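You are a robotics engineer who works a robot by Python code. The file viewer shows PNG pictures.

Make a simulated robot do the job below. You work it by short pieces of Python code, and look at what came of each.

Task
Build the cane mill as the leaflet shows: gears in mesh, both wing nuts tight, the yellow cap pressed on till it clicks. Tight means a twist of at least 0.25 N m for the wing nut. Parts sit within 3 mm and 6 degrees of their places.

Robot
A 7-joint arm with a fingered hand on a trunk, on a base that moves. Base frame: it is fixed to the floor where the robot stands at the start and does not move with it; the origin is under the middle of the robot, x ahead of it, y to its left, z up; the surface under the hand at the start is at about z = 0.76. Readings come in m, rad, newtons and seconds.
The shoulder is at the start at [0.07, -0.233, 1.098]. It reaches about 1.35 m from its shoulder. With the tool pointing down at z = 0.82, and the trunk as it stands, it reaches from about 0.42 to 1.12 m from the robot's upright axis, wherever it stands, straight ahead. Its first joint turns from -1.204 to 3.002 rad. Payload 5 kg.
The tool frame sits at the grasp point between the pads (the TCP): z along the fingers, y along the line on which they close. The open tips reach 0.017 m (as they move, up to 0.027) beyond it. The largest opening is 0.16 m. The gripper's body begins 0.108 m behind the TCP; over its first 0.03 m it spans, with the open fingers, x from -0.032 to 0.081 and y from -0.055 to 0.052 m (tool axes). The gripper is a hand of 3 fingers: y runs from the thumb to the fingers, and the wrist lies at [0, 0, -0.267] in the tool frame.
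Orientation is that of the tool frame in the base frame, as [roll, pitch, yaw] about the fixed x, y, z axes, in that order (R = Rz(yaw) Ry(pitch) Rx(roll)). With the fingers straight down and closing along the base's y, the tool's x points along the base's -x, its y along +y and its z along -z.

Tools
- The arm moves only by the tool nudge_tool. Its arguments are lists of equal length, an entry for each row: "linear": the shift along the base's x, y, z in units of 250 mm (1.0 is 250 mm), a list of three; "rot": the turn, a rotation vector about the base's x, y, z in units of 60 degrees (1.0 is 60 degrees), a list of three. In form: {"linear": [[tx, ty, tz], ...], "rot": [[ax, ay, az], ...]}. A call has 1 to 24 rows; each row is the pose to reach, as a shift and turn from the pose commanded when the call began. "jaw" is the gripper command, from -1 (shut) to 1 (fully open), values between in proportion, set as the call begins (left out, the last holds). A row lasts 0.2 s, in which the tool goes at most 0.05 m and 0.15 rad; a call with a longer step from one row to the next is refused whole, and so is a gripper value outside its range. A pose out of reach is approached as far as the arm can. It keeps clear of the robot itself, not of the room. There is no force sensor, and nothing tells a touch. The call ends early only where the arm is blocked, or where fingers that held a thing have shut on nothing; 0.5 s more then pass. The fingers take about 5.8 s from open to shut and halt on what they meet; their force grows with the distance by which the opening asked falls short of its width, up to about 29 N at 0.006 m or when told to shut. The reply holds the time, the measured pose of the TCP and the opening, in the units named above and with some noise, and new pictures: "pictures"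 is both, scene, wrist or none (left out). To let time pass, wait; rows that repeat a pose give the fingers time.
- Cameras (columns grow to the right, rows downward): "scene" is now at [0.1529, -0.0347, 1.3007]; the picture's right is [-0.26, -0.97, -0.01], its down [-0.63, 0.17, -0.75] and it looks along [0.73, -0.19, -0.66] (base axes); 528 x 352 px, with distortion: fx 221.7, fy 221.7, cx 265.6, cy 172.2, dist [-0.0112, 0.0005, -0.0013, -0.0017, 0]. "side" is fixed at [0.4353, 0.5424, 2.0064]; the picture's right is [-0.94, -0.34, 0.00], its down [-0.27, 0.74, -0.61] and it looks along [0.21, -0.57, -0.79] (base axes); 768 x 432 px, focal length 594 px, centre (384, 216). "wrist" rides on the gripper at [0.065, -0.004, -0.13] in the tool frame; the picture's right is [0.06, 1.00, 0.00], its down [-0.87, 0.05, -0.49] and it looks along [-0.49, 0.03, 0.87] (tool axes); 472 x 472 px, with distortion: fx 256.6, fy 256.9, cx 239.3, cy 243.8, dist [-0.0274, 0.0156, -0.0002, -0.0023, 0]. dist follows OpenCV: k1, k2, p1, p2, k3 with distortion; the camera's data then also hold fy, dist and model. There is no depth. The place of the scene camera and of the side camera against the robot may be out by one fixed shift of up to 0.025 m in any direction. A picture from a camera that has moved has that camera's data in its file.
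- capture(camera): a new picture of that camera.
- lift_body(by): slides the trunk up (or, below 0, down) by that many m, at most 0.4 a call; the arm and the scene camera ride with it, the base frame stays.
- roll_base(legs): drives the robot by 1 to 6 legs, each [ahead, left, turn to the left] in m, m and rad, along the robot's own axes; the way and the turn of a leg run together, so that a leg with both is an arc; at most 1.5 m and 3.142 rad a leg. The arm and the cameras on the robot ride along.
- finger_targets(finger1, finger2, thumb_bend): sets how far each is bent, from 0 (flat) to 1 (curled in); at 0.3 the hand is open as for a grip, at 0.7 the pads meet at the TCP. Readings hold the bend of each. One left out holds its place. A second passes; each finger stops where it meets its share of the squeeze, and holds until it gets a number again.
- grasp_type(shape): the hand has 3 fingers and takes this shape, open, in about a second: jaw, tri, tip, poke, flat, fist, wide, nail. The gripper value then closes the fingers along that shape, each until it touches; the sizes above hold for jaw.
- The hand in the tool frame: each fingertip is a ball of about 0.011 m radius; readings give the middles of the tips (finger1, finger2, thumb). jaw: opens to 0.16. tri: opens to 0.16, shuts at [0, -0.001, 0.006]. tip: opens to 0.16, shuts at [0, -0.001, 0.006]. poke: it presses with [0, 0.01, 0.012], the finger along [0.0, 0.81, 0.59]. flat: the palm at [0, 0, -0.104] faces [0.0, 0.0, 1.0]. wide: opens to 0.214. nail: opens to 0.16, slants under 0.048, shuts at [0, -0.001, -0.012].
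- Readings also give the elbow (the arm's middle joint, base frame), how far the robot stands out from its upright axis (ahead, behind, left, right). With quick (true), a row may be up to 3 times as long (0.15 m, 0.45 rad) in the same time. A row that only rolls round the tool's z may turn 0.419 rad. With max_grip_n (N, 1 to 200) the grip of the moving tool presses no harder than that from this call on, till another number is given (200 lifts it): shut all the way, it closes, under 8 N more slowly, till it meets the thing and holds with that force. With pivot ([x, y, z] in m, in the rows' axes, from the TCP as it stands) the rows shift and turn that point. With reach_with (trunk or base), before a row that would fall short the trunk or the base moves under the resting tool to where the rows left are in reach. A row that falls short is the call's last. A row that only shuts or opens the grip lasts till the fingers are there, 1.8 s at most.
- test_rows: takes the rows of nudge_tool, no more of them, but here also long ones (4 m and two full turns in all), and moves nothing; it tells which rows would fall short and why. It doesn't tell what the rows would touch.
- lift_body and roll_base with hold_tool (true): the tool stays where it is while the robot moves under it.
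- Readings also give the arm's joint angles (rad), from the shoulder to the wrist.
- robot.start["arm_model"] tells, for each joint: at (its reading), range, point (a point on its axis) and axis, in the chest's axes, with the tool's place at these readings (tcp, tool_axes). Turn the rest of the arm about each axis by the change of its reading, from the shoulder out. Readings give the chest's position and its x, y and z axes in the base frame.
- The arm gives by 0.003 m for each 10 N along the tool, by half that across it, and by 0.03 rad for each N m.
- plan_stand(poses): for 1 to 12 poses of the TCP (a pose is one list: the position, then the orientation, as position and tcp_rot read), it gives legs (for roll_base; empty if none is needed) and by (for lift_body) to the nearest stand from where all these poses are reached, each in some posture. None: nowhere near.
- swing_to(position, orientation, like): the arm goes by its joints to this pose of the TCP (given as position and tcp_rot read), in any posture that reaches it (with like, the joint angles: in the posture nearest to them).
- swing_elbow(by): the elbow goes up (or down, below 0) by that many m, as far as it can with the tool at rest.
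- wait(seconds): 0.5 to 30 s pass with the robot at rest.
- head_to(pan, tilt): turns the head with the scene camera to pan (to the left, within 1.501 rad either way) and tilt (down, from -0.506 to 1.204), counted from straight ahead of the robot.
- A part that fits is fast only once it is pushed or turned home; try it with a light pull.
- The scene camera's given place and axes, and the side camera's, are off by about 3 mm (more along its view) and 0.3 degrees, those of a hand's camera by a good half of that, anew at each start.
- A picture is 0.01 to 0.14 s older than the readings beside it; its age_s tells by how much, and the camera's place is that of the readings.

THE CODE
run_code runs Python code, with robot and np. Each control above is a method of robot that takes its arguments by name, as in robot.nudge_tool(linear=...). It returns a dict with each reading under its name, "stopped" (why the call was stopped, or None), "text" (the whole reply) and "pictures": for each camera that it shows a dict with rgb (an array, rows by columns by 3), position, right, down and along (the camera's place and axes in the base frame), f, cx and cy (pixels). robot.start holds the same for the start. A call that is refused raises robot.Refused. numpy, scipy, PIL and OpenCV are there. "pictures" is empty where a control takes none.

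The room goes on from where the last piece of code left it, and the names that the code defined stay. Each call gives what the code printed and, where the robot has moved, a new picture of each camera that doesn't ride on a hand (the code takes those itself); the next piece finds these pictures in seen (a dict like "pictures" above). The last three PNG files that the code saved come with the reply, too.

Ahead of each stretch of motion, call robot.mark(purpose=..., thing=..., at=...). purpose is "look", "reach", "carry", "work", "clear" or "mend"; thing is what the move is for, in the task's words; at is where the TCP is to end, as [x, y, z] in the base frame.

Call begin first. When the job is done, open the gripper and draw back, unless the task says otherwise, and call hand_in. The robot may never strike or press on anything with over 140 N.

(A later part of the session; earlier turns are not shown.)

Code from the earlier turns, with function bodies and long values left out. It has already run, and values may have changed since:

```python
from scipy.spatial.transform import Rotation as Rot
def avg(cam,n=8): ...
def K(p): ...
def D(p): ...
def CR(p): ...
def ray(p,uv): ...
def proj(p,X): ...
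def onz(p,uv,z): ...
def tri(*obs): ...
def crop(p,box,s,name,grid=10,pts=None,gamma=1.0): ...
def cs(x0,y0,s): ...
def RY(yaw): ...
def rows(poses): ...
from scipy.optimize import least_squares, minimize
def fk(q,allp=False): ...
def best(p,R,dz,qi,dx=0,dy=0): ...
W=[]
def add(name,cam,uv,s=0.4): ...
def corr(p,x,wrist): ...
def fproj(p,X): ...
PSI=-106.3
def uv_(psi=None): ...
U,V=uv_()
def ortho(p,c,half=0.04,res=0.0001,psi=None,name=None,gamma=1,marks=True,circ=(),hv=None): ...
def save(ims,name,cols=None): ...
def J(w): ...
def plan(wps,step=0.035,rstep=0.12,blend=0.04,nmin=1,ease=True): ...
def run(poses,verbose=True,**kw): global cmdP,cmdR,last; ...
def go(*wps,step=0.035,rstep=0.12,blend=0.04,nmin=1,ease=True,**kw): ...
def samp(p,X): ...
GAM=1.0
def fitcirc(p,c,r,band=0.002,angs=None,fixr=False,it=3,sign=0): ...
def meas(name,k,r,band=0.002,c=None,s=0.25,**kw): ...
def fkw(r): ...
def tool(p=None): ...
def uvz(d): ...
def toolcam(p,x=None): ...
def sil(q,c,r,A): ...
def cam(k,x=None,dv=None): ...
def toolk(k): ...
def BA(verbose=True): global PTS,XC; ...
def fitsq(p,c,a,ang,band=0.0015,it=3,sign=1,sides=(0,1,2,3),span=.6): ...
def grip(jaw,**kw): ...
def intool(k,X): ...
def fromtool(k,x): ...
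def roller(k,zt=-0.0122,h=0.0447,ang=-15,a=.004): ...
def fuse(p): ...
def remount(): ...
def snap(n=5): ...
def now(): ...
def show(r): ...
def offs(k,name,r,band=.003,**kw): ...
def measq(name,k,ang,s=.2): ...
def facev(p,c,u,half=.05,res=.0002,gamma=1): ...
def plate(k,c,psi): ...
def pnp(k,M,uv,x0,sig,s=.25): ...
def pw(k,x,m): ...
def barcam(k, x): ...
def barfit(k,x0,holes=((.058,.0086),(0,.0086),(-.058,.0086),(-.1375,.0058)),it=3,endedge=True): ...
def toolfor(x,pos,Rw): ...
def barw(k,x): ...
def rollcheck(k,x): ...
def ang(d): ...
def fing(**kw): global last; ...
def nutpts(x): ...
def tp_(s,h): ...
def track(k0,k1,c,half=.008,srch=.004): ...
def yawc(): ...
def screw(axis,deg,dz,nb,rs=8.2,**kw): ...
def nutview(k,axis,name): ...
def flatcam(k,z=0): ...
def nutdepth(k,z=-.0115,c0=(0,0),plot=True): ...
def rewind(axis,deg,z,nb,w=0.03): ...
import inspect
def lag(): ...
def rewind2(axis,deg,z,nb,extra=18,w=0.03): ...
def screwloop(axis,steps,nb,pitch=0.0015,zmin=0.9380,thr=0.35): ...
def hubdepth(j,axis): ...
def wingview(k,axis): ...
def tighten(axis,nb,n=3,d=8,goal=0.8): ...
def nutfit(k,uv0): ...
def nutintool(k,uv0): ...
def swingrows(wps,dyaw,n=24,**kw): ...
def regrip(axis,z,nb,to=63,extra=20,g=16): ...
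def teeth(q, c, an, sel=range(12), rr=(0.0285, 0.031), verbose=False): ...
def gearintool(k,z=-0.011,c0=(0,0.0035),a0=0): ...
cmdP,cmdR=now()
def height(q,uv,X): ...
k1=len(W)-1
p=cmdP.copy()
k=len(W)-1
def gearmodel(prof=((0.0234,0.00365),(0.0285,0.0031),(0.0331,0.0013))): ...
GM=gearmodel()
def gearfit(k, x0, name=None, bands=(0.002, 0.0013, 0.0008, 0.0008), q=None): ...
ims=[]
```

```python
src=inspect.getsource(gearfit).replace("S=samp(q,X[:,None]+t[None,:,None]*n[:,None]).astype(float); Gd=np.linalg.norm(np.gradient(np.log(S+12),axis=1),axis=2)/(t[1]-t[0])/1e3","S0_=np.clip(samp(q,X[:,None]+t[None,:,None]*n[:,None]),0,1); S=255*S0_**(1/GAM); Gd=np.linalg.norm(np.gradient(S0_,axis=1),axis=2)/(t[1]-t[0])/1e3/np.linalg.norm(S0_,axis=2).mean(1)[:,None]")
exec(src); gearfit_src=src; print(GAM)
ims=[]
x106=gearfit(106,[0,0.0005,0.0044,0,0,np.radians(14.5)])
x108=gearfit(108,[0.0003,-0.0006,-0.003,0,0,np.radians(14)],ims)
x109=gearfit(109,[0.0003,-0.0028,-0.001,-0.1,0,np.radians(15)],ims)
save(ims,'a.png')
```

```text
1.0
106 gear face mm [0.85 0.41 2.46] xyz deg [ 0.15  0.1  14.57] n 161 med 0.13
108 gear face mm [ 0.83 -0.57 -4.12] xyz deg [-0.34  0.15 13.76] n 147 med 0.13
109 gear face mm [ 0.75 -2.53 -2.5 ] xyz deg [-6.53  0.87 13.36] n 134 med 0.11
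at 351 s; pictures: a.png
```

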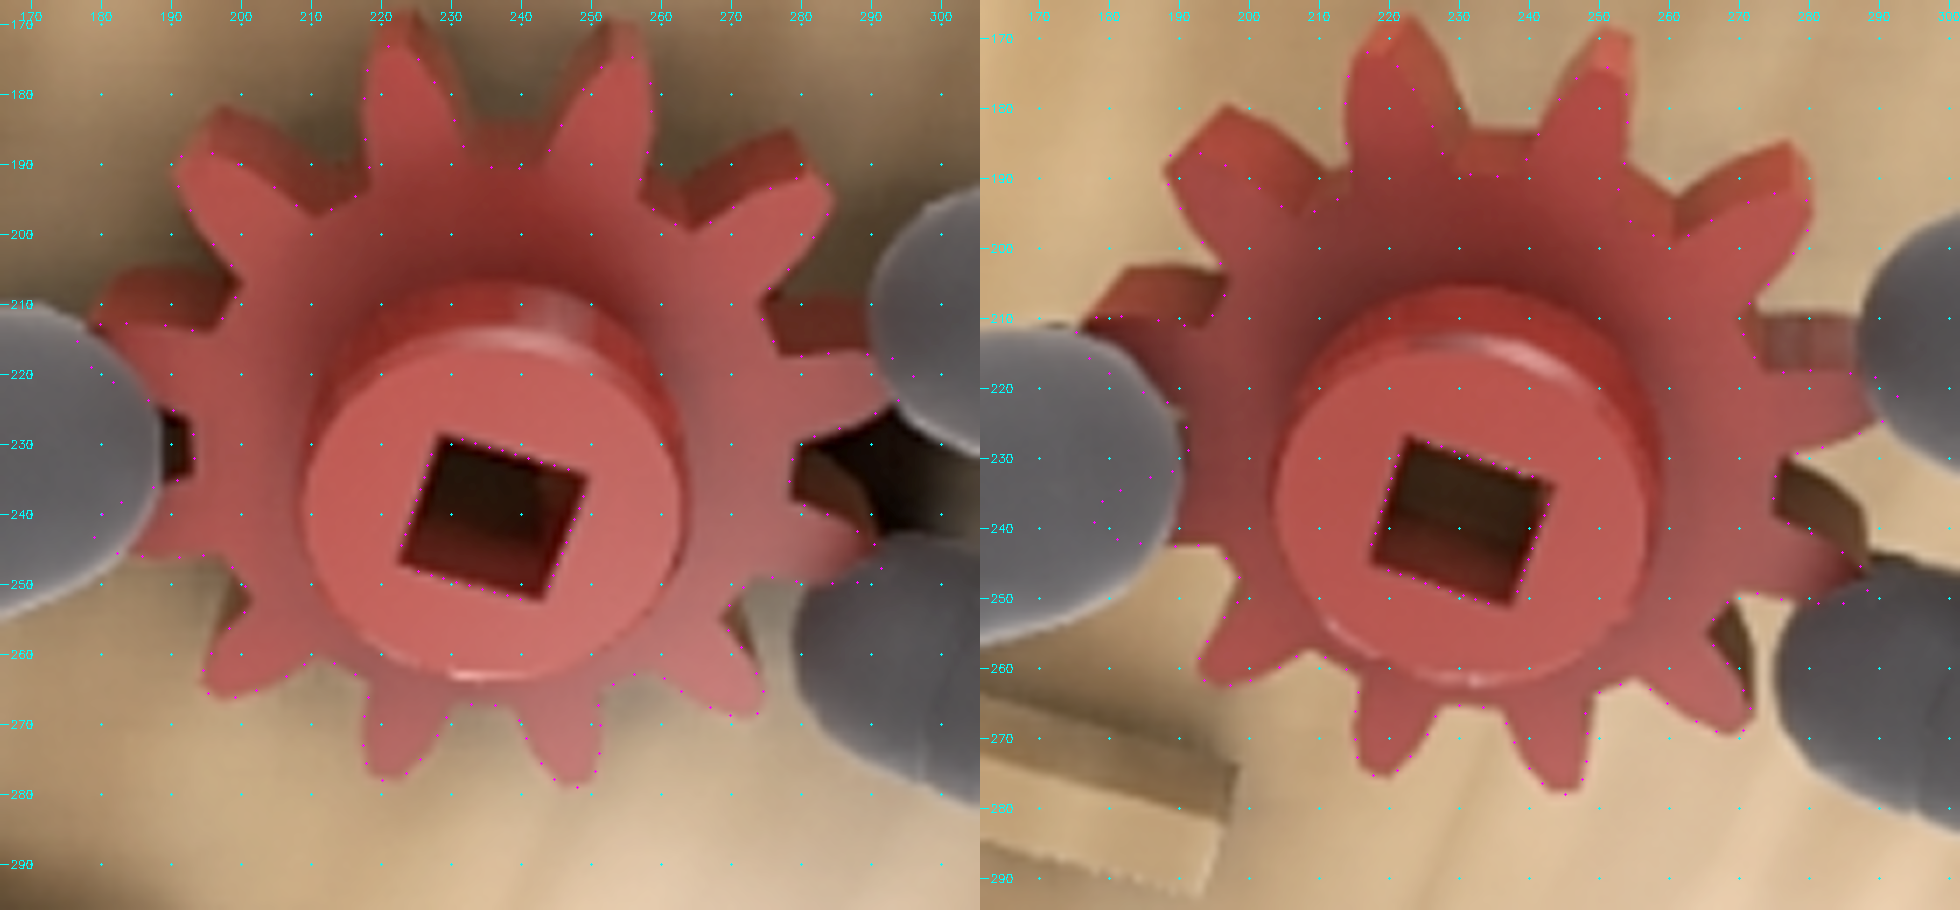

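```python
GM=(GM[0]*1.012,GM[1],GM[2])
x108=gearfit(108,x108); xg=gearfit(109,x109)
def gearpose(x,centre,zbottom,angle):
    Rw=RY(PSI+angle); R=Rw*Rot.from_rotvec(x[3:]).inv()
    return np.array([centre[0],centre[1],zbottom+0.012])-R.apply(x[:3]),R
p1,R1=gearpose(xg,PTS['b2'],1.0,0); print(p1,np.degrees(R1.as_euler('xyz')))
go(((0.70,-0.32,0.85),R1),step=0.025)
snap(5); ims=[]; xg=gearfit(len(W)-1,xg,ims); save(ims,'a.png')
```

```text
108 gear face mm [ 0.05 -0.54 -2.6 ] xyz deg [-0.32  0.14 13.76] n 147 med 0.12
109 gear face mm [-0.03 -2.52 -0.96] xyz deg [-6.52  0.87 13.36] n 134 med 0.11
[0.7845 0.0024 1.0108] [-173.4832    0.8659  -92.9355]
t 352.7 tool [ 0.6994 -0.3181  0.8507] err uvz mm [-1.6 -1.1  0.7] yaw -93.02 rot err uvz [ 0.08  0.18 -0.09] w 0.0546 stop None
   q [1.691, 0.897, -2.051, 1.969, -1.119, -0.176, -0.489] tips [[0.0145, 0.0369, -0.0057], [-0.015, 0.0335, -0.0063], [-0.0004, -0.0365, -0.0066]]
W 110
110 gear face mm [ 0.03 -2.2  -1.09] xyz deg [-6.24  0.71 13.39] n 128 med 0.13
at 353 s; pictures: scene, side, a.png
```

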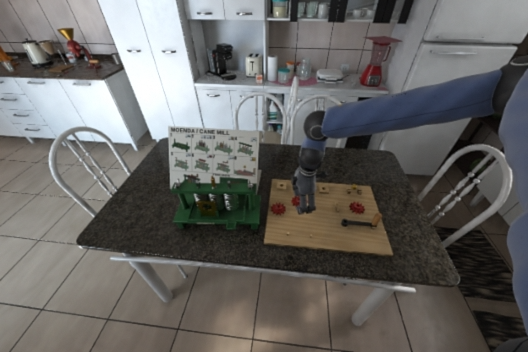

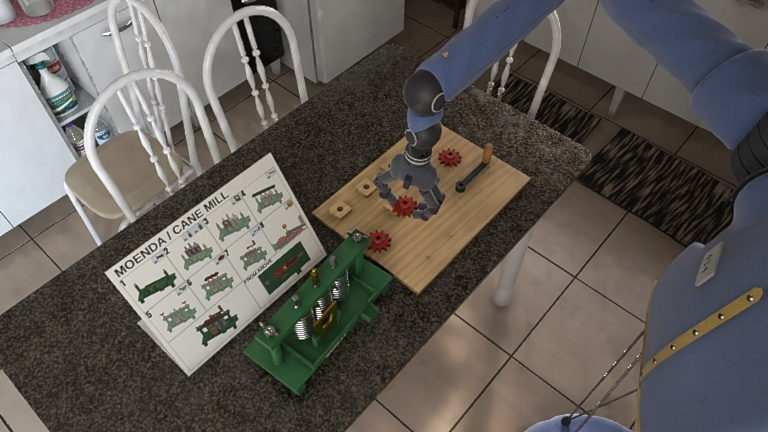

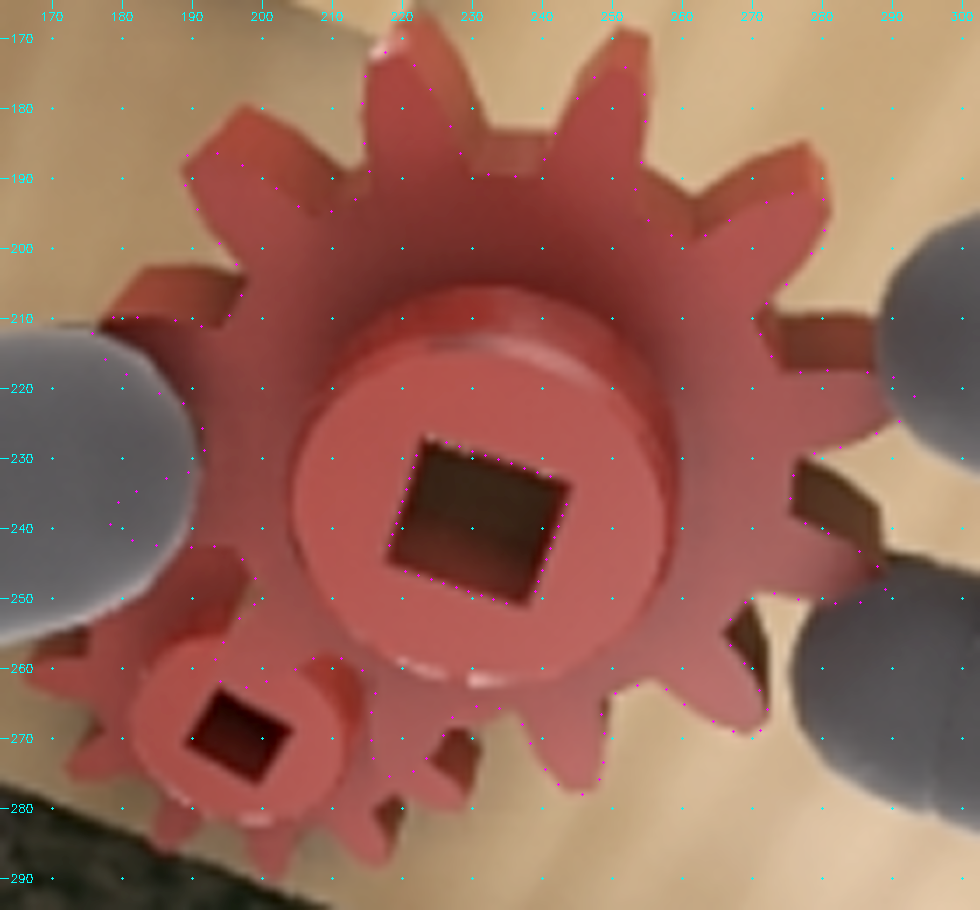

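```python
p1,R1=gearpose(xg,PTS['b2']+U*0.078,1.000,0)
go(((0.715,-0.26,0.96),R1),(p1+U*0.07,None),(p1,None),step=0.032,blend=0.06)
snap(8); k=len(W)-1; xg=gearfit(k,xg); q=cam(k)
print(PTS)
m=PTS['b2'].copy(); m[2]=0.991; l=PTS['b1'].copy(); l[2]=0.9615
save([crop(W[k],(170,240,270,340),9,None,gamma=.7,pts=fproj(q,[m,l])),ortho(q,m-[0,0,.012],.018,.00004,gamma=.7)],'a.png')
```

```text
t 355.6 tool [ 0.7602 -0.0712  1.0093] err uvz mm [-0.4 -3.  -1.4] yaw -93.00 rot err uvz [-0.26 -0.07 -0.09] w 0.0548 stop None
   q [1.878, 0.463, -1.951, 1.861, -1.237, 0.087, -0.14] tips [[0.0144, 0.0378, -0.0071], [-0.015, 0.0335, -0.0063], [0.0006, -0.0372, -0.0079]]
W 111
111 gear face mm [ 0.16 -1.83 -1.77] xyz deg [-5.83  0.83 13.33] n 120 med 0.17
{'bdFR': array([ 0.4295, -0.5894,  0.7705]), 'bdBR': array([ 0.7629, -0.7208,  0.7703]), 'bdFL': array([ 0.6042, -0.1429,  0.7685]), 'bdBL': array([ 0.9398, -0.2749,  0.7686]), 'g3': array([ 0.6565, -0.5783,  0.793 ]), 'g2': array([ 0.6814, -0.407 ,  0.793 ]), 'g1': array([ 0.7437, -0.2451,  0.793 ]), 'crk': array([ 0.5989, -0.4848,  0.7899]), 'hand': array([ 0.5563, -0.5911,  0.8495]), 'n2': array([ 0.519 , -0.549 ,  0.7813]), 'n1': array([ 0.716 , -0.3221,  0.7814]), 'h5': array([ 0.5512, -0.4551,  0.7934]), 'h4': array([ 0.5807, -0.3811,  0.7934]), 'h3': array([ 0.6019, -0.3271,  0.7934]), 'h2': array([ 0.6231, -0.2729,  0.7934]), 'h1': array([ 0.6524, -0.1987,  0.7934]), 'plTR': array([ 0.7328, -0.65  ,  0.8579]), 'plTL': array([ 0.7579, -0.5851,  0.8579]), 'r1': array([ 0.8708, -0.3011,  0.8737]), 'r2': array([ 0.8336, -0.3946,  0.8737]), 'r3': array([ 0.7969, -0.4873,  0.8737]), 'r1t': array([ 0.8706, -0.3018,  0.9185]), 'r2t': array([ 0.8338, -0.3948,  0.9474]), 'r3t': array([ 0.7969, -0.4868,  0.9199]), 'b1': array([0.8031, 0.0579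, 0.828 ]), 'b2': array([0.7869, 0.0023, 0.828 ]), 'b3': array([ 0.7707, -0.0534,  0.828 ]), 'sL': array([0.8254, 0.1343, 0.9459]), 'sR': array([ 0.7485, -0.1298,  0.9458]), 'pL': array([0.8246, 0.1366, 0.9194]), 'pR': array([ 0.7477, -0.1285,  0.9202]), 'baseFR': array([ 0.6689, -0.1395,  0.8122]), 'baseBR': array([ 0.8104, -0.1806,  0.8127]), 'cap': array([ 0.7746, -0.637 ,  0.7846]), 'blkA': array([ 0.7653, -0.3637,  0.7799]), 'blkB': array([ 0.7179, -0.3447,  0.7821]), 'slR': array([0.7429, 0.0085, 0.8533]), 'slL': array([0.7624, 0.077 , 0.8533]), 'n1c': array([ 0.668 , -0.2904,  0.7814]), 'n1b': array([ 0.6704, -0.2901,  0.7814]), 'peg': array([ 0.6133, -0.2432,  0.7825]), 'blkC': array([ 0.7221, -0.3337,  0.7823])}
at 356 s; pictures: scene, side, a.png
```

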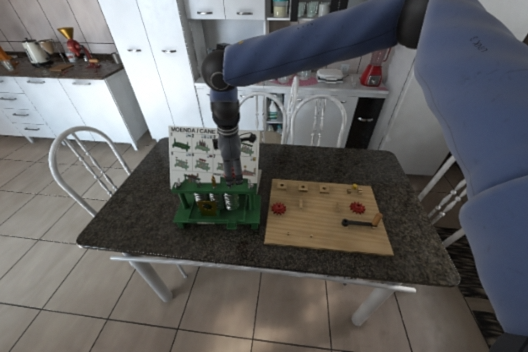

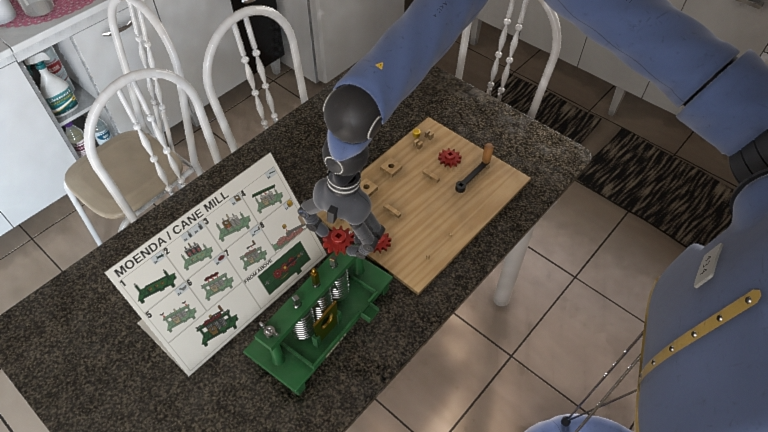

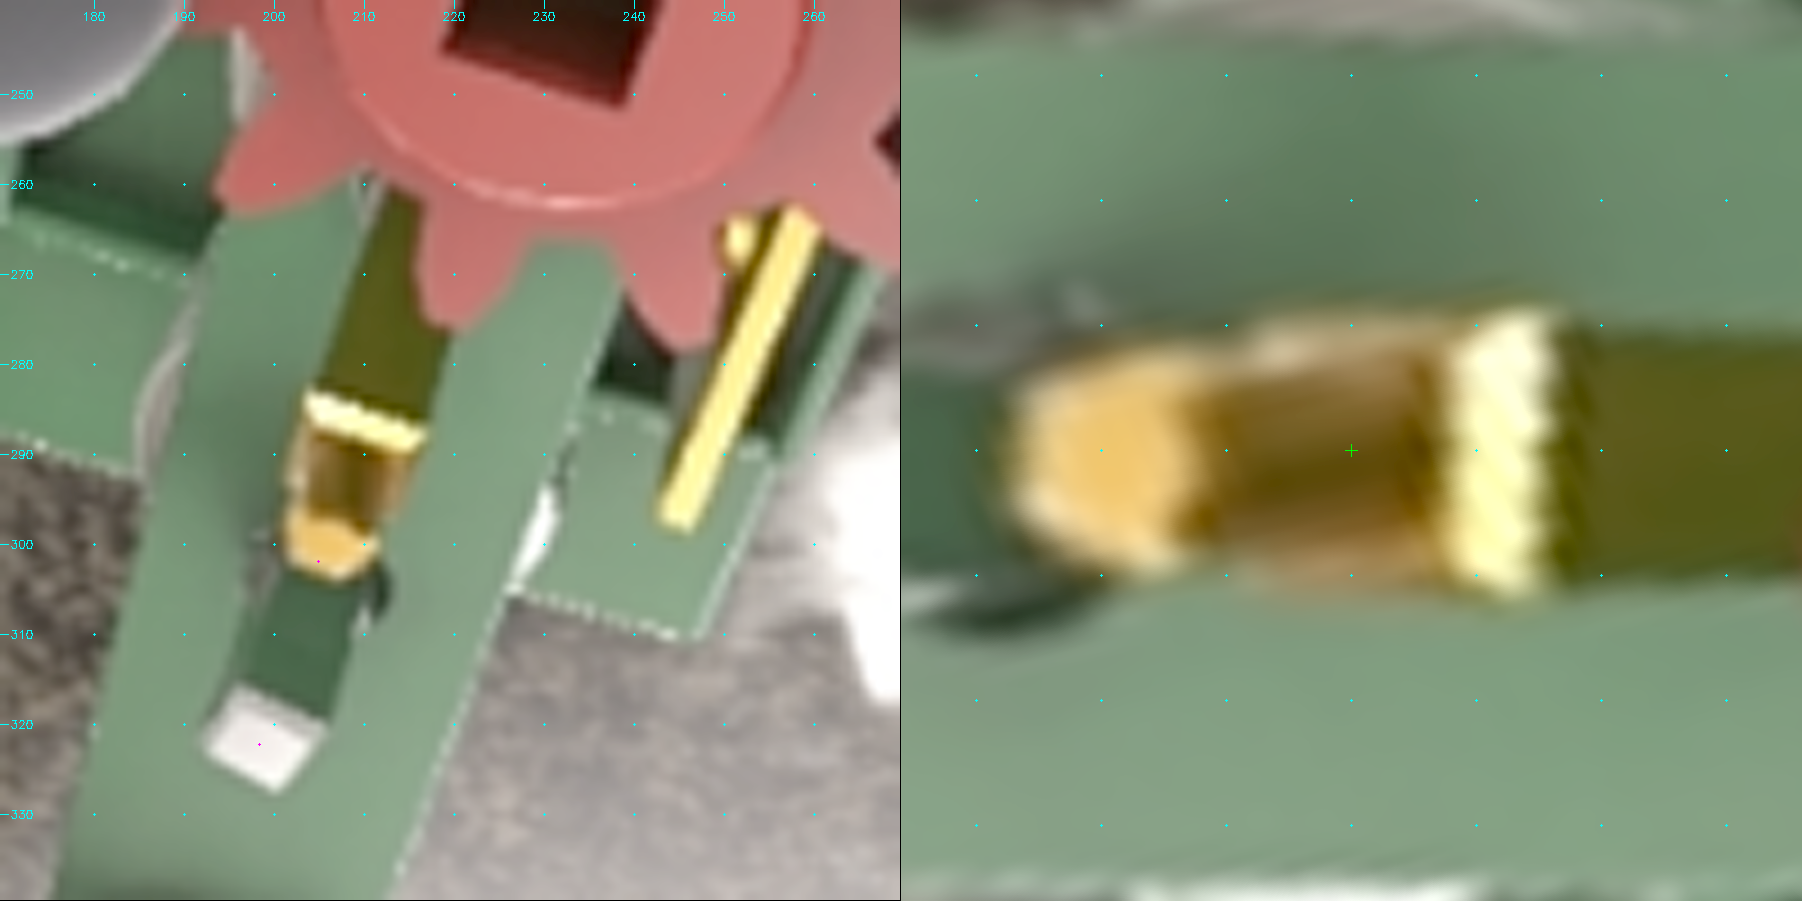

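```python
r_=fitsq(q,onz(q,(199,321.7),.9615),0.0052,-15,0.0015,sign=-1); print('left',r_,uvz(r_[0]-l)*1e3)
M=PTS['b2']+U*0.0006-V*0.0004
p1,R1=gearpose(xg,M,0.994,0.5)
go((p1+[0,0,.006],R1),(p1,None),step=0.016,blend=0.006)
def gearstate(centre,ims=None):
    global xg
    snap(5); k=len(W)-1; xg=gearfit(k,xg,ims); P_,R_=toolk(k); Rw=R_*Rot.from_rotvec(xg[3:])
    b=P_+R_.apply(xg[:3])+Rw.apply([0,0,.012]); ax=Rw.apply([1,0,0]); up=Rw.apply([0,0,-1])
    d=b-np.array([centre[0],centre[1],0]); print('gear bottom U,V mm',(uvz(d)[:2]*1e3).round(2),'z %.4f'%b[2],'angle %.1f'%np.degrees(np.arctan2(ax@V,ax@U)),'lean U,V deg',np.degrees(uvz(up)[:2]).round(1))
    return d
ims=[]; d=gearstate(M,ims); q=cam(-1)
rr=PTS['b3'].copy(); rr[2]=0.9615
r_=fitsq(q,rr,0.0052,15,0.002,sign=0); print('right',r_,uvz(r_[0]-rr)*1e3)
save(ims+[ortho(q,rr,.018,.00004,gamma=.7)],'a.png')
```

```text
left (array([0.8024, 0.0572, 0.9615]), np.float64(0.0060759064405958236), np.float64(-13.911692270158317), np.float64(0.20152786299605782)) [ 0.9379 -0.4331  0.    ]
t 357.5 tool [0.7836 0.0021 1.0045] err uvz mm [ 0.3 -1.1  0.4] yaw -92.48 rot err uvz [-0.04 -0.05 -0.01] w 0.0545 stop None
   q [1.852, 0.332, -1.936, 1.74, -1.236, 0.112, -0.127] tips [[0.0144, 0.0378, -0.0071], [-0.015, 0.0335, -0.0063], [0.0006, -0.0372, -0.0079]]
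W 112
112 gear face mm [ 0.17 -1.7  -1.95] xyz deg [-5.67  0.89 13.37] n 109 med 0.16
gear bottom U,V mm [ 0.38 -1.16] z 0.9946 angle 0.4 lean U,V deg [-0.1 -0.1]
right (array([ 0.7715, -0.0532,  0.9615]), np.float64(0.004978031013094129), np.float64(16.642635520893748), np.float64(0.06626284606890687)) [-0.4202  0.7623  0.    ]
at 358 s; pictures: scene, side, a.png
```

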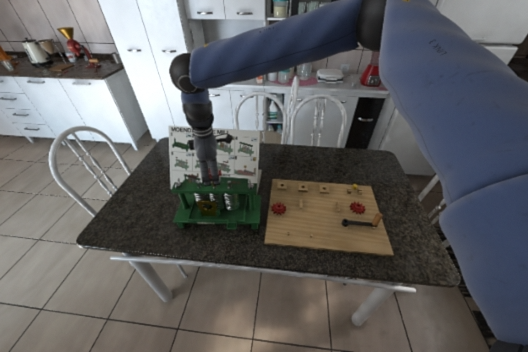

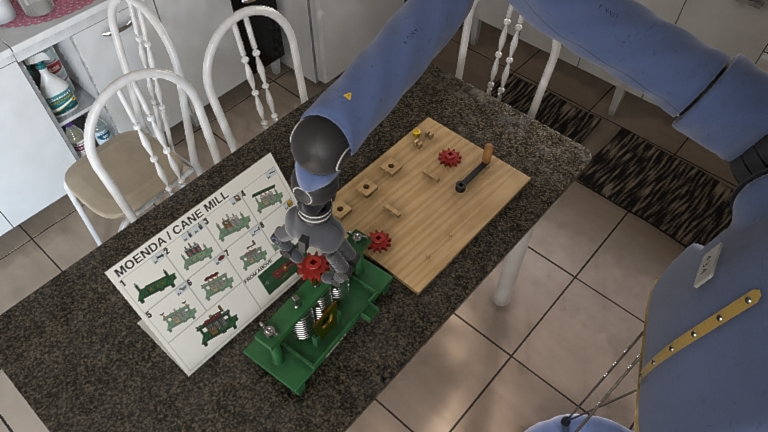

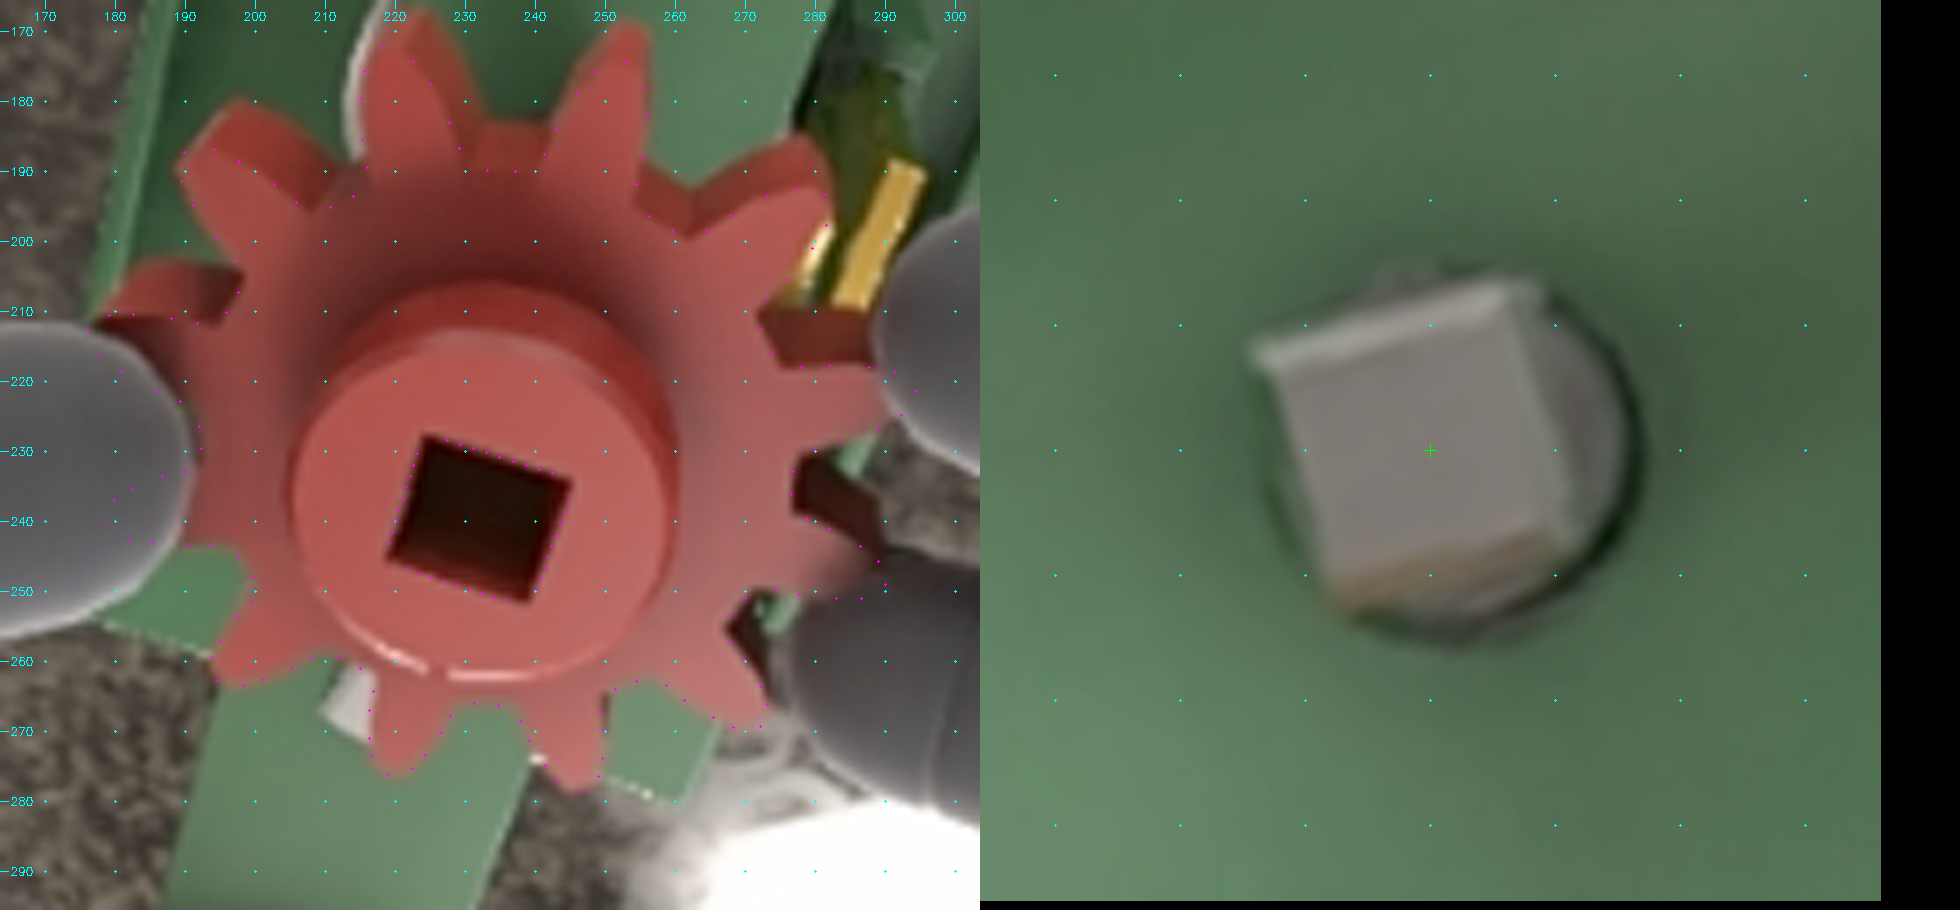

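```python
def refR():
    q=cam(-1); best=None
    for du in (-1,0,1):
        for dv in (-1,0,1):
            r_=fitsq(q,rr+U*du*1e-3+V*dv*1e-3,0.0055,16,0.0011,sign=-1)
            sc=r_[3]+abs(r_[1]-.0055)*500
            if best is None or sc<best[0]: best=(sc,r_)
    r_=best[1]; print('right shaft',(uvz(r_[0]-rr)*1e3).round(2),'a %.2f ang %.1f e %.2f'%(r_[1]*1e3,r_[2],r_[3])); return r_[0]-rr
refR()
p=cmdP-U*0.0011+V*0.0013; p[2]-=0.0025
go((p,None),step=0.002,nmin=2)
ims=[]; d=gearstate(PTS['b2'],ims); o=refR(); print('rel',uvz(d-o)[:2]*1e3)
save(ims+[ortho(cam(-1),rr,.018,.00004,gamma=.7)],'a.png')
```

```text
right shaft [-0.43  0.76  0.  ] a 4.98 ang 16.7 e 0.06
t 358.5 tool [0.786  0.0024 0.9997] err uvz mm [ 0.5 -0.1 -1.8] yaw -92.46 rot err uvz [ 0.01 -0.06  0.01] w 0.0545 stop None
   q [1.848, 0.328, -1.936, 1.735, -1.232, 0.108, -0.129] tips [[0.0144, 0.0378, -0.0071], [-0.0149, 0.035, -0.007], [0.0006, -0.0372, -0.0079]]
W 113
113 gear face mm [ 0.13 -1.48 -1.97] xyz deg [-5.77  0.76 13.24] n 109 med 0.15
gear bottom U,V mm [0.01 0.43] z 0.9898 angle 0.6 lean U,V deg [ 0. -0.]
right shaft [-0.38  1.23  0.  ] a 5.56 ang 13.6 e 0.11
rel [ 0.389  -0.8065]
at 359 s; pictures: scene, side, a.png
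```

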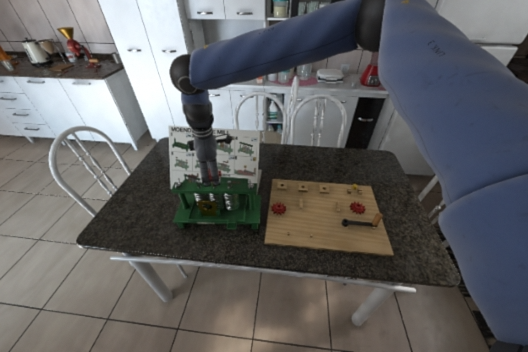

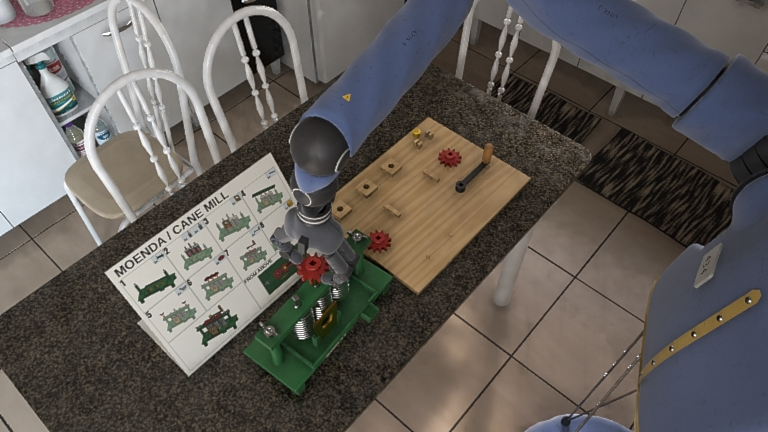

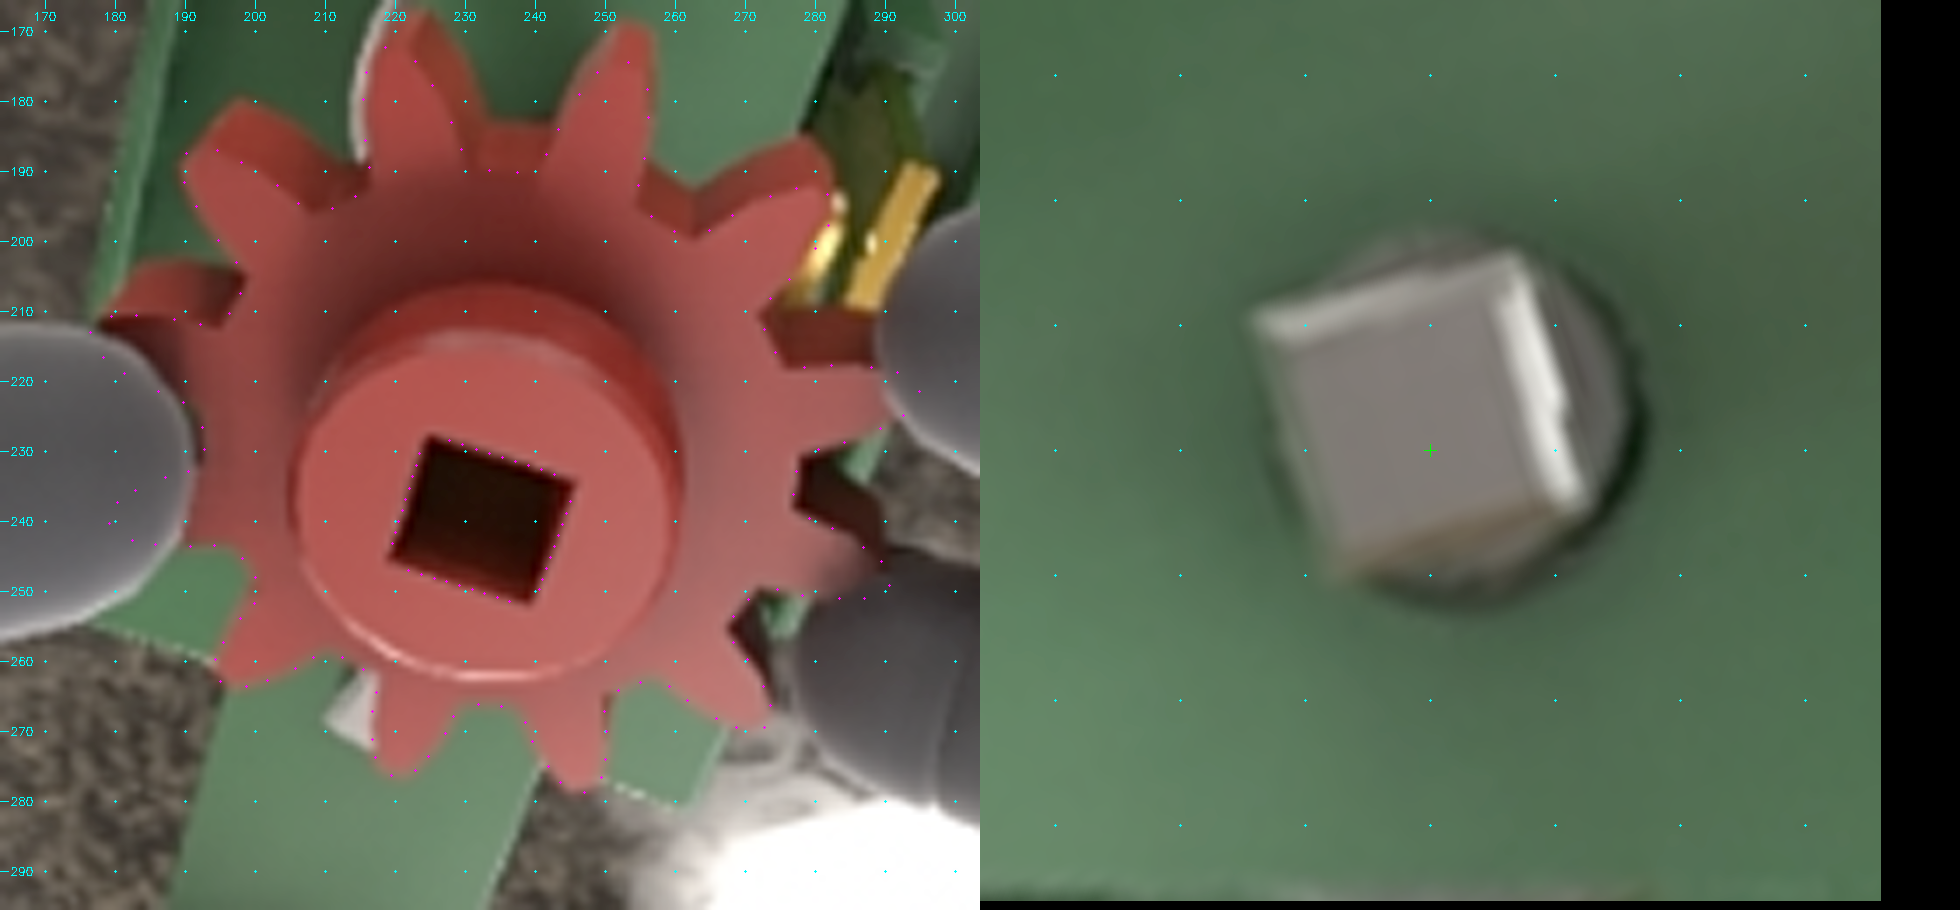

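```python
print('left corner',uvz(onz(cam(111),(192,322.2),.9605)-l)*1e3,uvz(onz(cam(113),(209.8,268),.9605)-l)*1e3)
p=cmdP-U*0.0003+V*0.0006
run([(p+[0,0,-d],cmdR) for d in (0.0003,0.002,0.005,0.008,0.0105)])
ims=[]; d=gearstate(PTS['b2'],ims); o=refR(); print('rel',uvz(d-o)[:2]*1e3)
save(ims+[crop(W[-1],(212,220,252,260),20,None,gamma=.45)],'a.png')
```

```text
left corner [-3.6733  6.1097 -1.    ] [-3.0029  7.9956 -1.    ]
t 360.1 tool [0.7851 0.0035 0.9913] err uvz mm [-0.1 -1.9  0.3] yaw -92.54 rot err uvz [ 0.1  -0.05 -0.07] w 0.0545 stop None
   q [1.836, 0.326, -1.941, 1.733, -1.227, 0.098, -0.131] tips [[0.0144, 0.0378, -0.0071], [-0.0149, 0.035, -0.007], [0.0006, -0.0372, -0.0079]]
W 114
114 gear face mm [ 0.14 -1.48 -1.97] xyz deg [-5.67  0.86 13.3 ] n 105 med 0.16
gear bottom U,V mm [-0.77 -0.75] z 0.9814 angle 0.5 lean U,V deg [-0.  -0.3]
right shaft [ 0.2  -1.38  0.  ] a 5.02 ang 17.3 e 0.05
rel [-0.9708  0.6258]
at 360 s; pictures: scene, side, a.png
```

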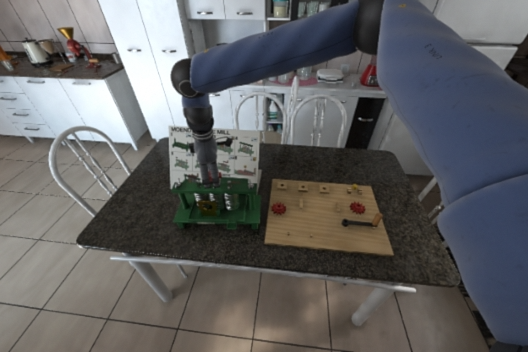

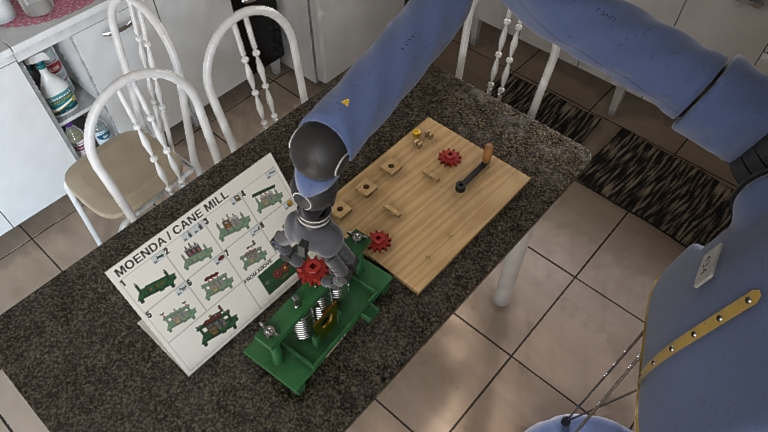

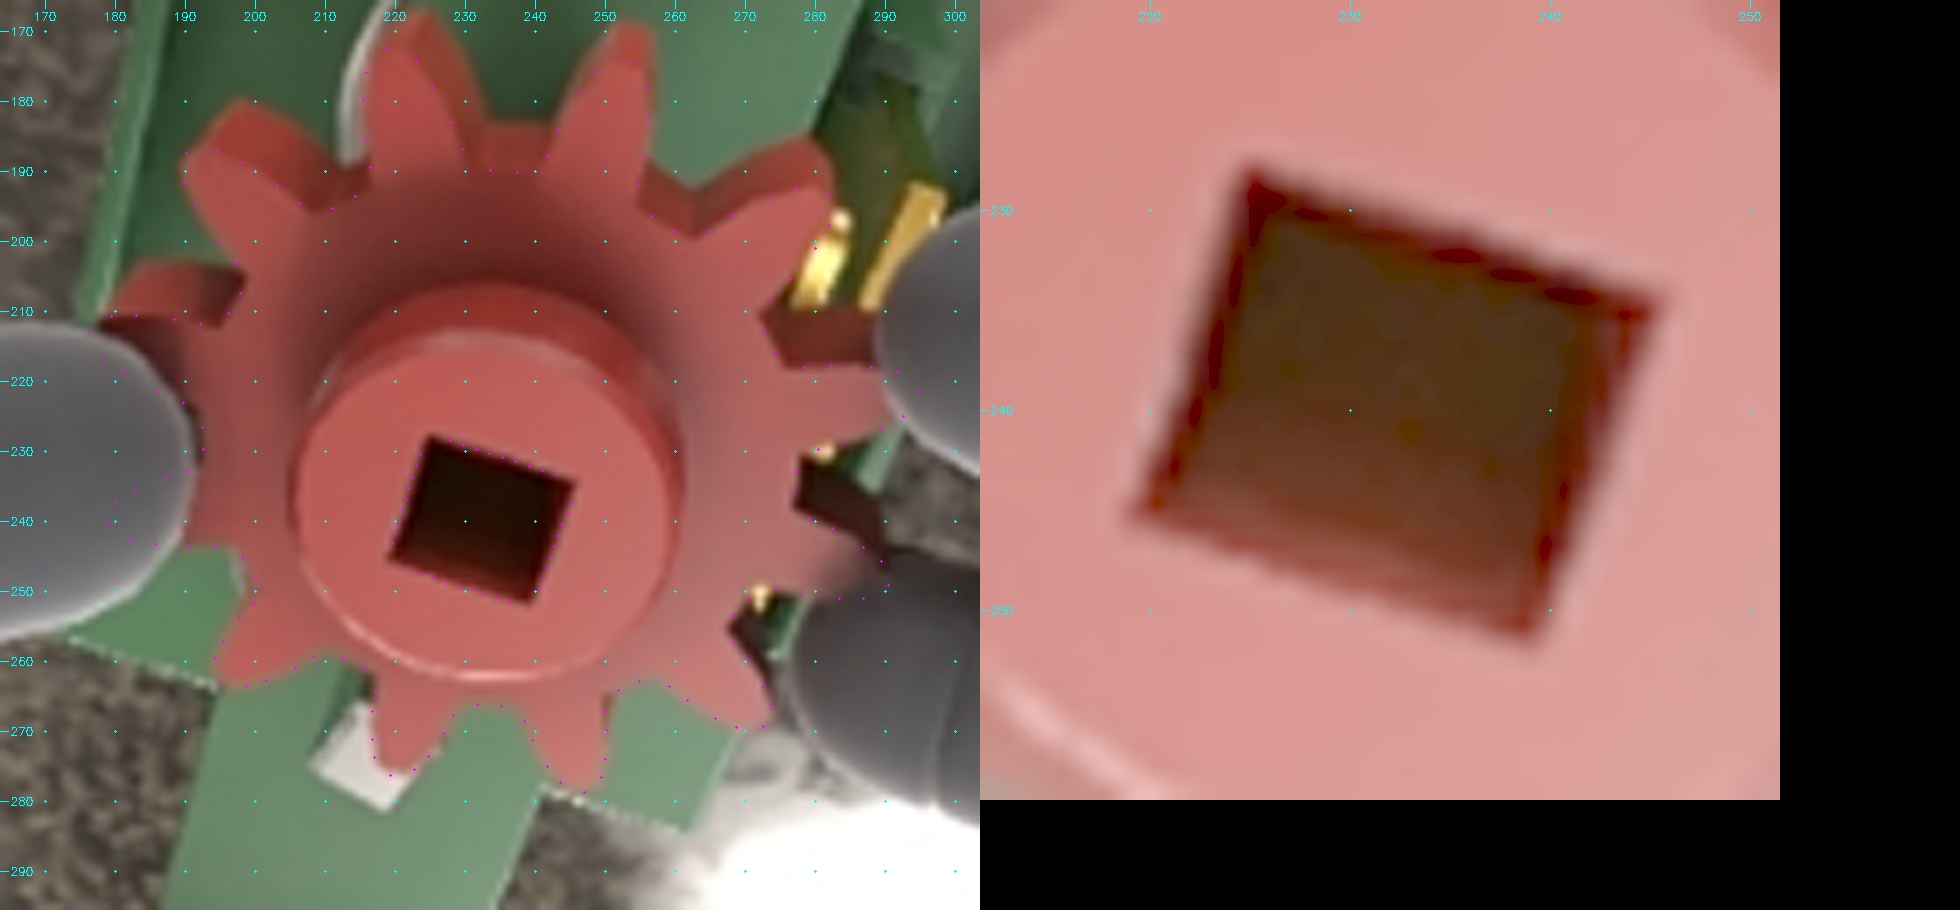

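```python
print('left corner',uvz(onz(cam(114),(208,275),.9605)-l)*1e3)
p=cmdP+U*0.0005-V*0.0004
run([(p+[0,0,-d],cmdR) for d in (0.001,0.003,0.005,0.007,0.009)])
ims=[]; d=gearstate(PTS['b2'],ims); o=refR(); print('rel',uvz(d-o)[:2]*1e3)
save(ims+[crop(W[-1],(212,220,252,260),20,None,gamma=.45)],'a.png')
```

```text
left corner [-4.5306  6.4738 -1.    ]
t 361.4 tool [0.786  0.0018 0.9832] err uvz mm [ 0.8 -0.2  1.1] yaw -92.48 rot err uvz [ 0.   -0.07 -0.01] w 0.0545 stop None
   q [1.824, 0.325, -1.944, 1.728, -1.222, 0.087, -0.134] tips [[0.0144, 0.0378, -0.0071], [-0.0149, 0.035, -0.007], [0.0006, -0.0372, -0.0079]]
W 115
115 gear face mm [ 0.18 -1.41 -2.02] xyz deg [-5.55  1.06 13.31] n 129 med 0.17
gear bottom U,V mm [0.71 0.58] z 0.9733 angle 0.5 lean U,V deg [-0.2 -0.3]
right shaft [-1.72 -0.02  0.  ] a 5.71 ang 12.9 e 0.11
rel [2.4259 0.5984]
at 361 s; pictures: scene, side, a.png
```

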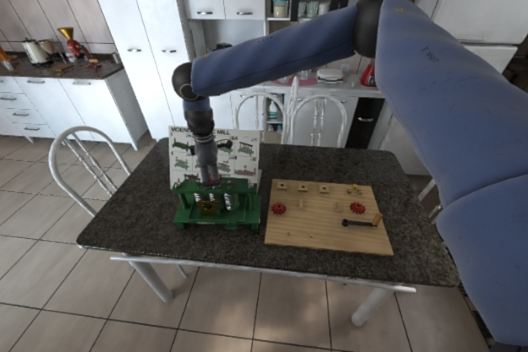

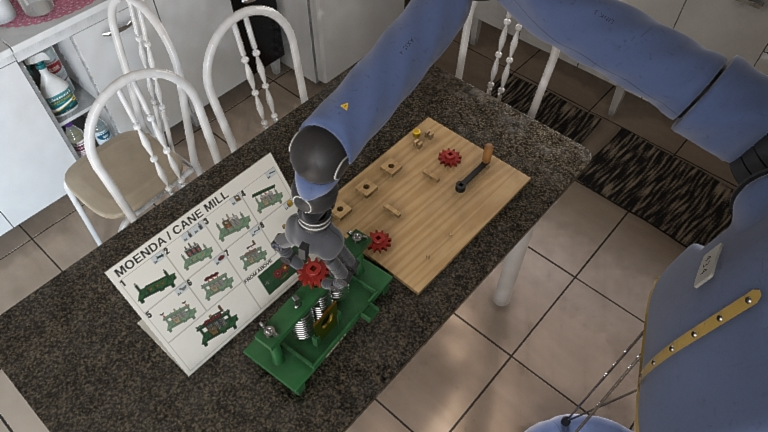

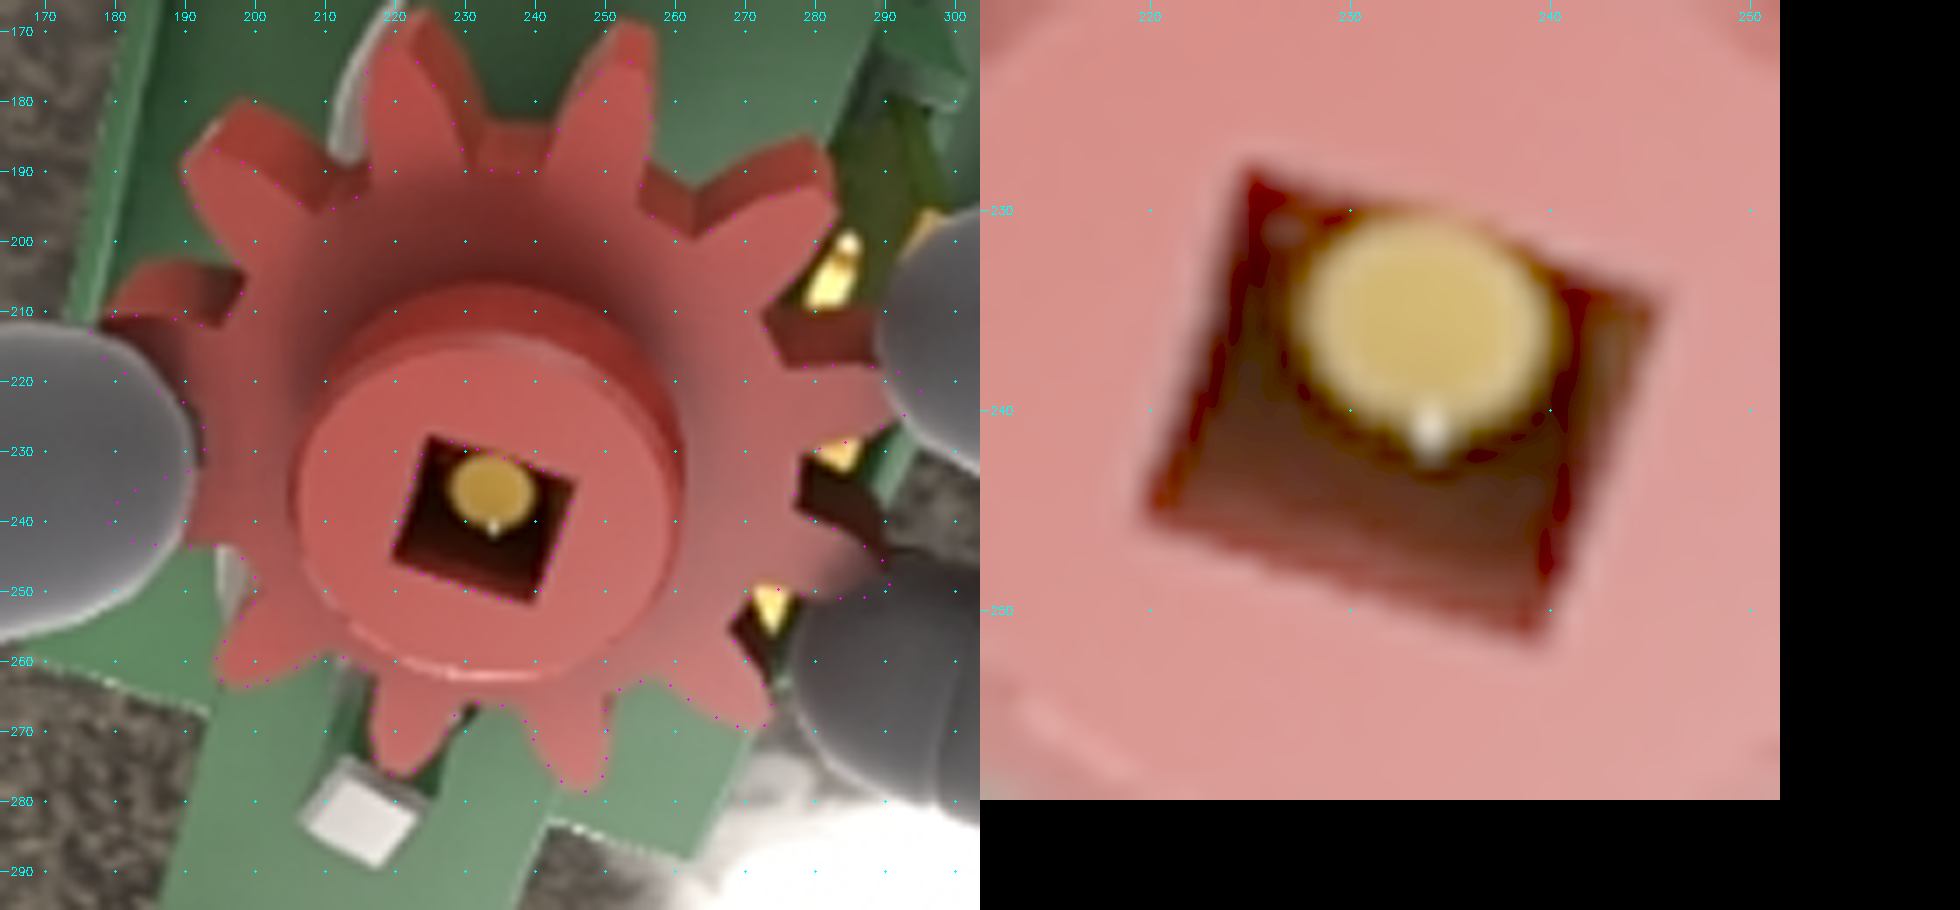

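```python
x_before=xg.copy()
go((cmdP-[0,0,.010],None),step=0.005)
ims=[]; d=gearstate(PTS['b2'])
if lag()[1][2]<2.5 and abs(xg[2]-x_before[2])<0.0015:
    go((cmdP-[0,0,.028],None),step=0.008)
    d=gearstate(PTS['b2'],ims); save(ims,'a.png')
```

```text
t 362.5 tool [0.7855 0.0018 0.9731] err uvz mm [ 0.9 -0.7  1. ] yaw -92.60 rot err uvz [ 0.01 -0.01 -0.13] w 0.0545 stop None
   q [1.813, 0.326, -1.95, 1.726, -1.215, 0.077, -0.136] tips [[0.0144, 0.0378, -0.0071], [-0.0149, 0.035, -0.007], [0.0006, -0.0372, -0.0079]]
W 116
116 gear face mm [ 0.27 -1.37 -2.3 ] xyz deg [-5.55  0.92 13.32] n 114 med 0.14
gear bottom U,V mm [0.83 0.02] z 0.9635 angle 0.4 lean U,V deg [-0.  -0.3]
t 363.9 tool [0.786  0.0019 0.9483] err uvz mm [ 0.7 -0.3  4.2] yaw -92.55 rot err uvz [ 0.21  0.04 -0.09] w 0.0542 stop None
   q [1.78, 0.323, -1.96, 1.716, -1.197, 0.045, -0.143] tips [[0.0144, 0.0378, -0.0071], [-0.0149, 0.035, -0.007], [0.0002, -0.037, -0.009]]
W 117
117 gear face mm [ 0.38 -1.18 -3.38] xyz deg [-5.77  0.7  13.25] n 117 med 0.13
gear bottom U,V mm [0.76 0.14] z 0.9398 angle 0.5 lean U,V deg [ 0.2 -0.2]
at 364 s; pictures: scene, side, a.png
```

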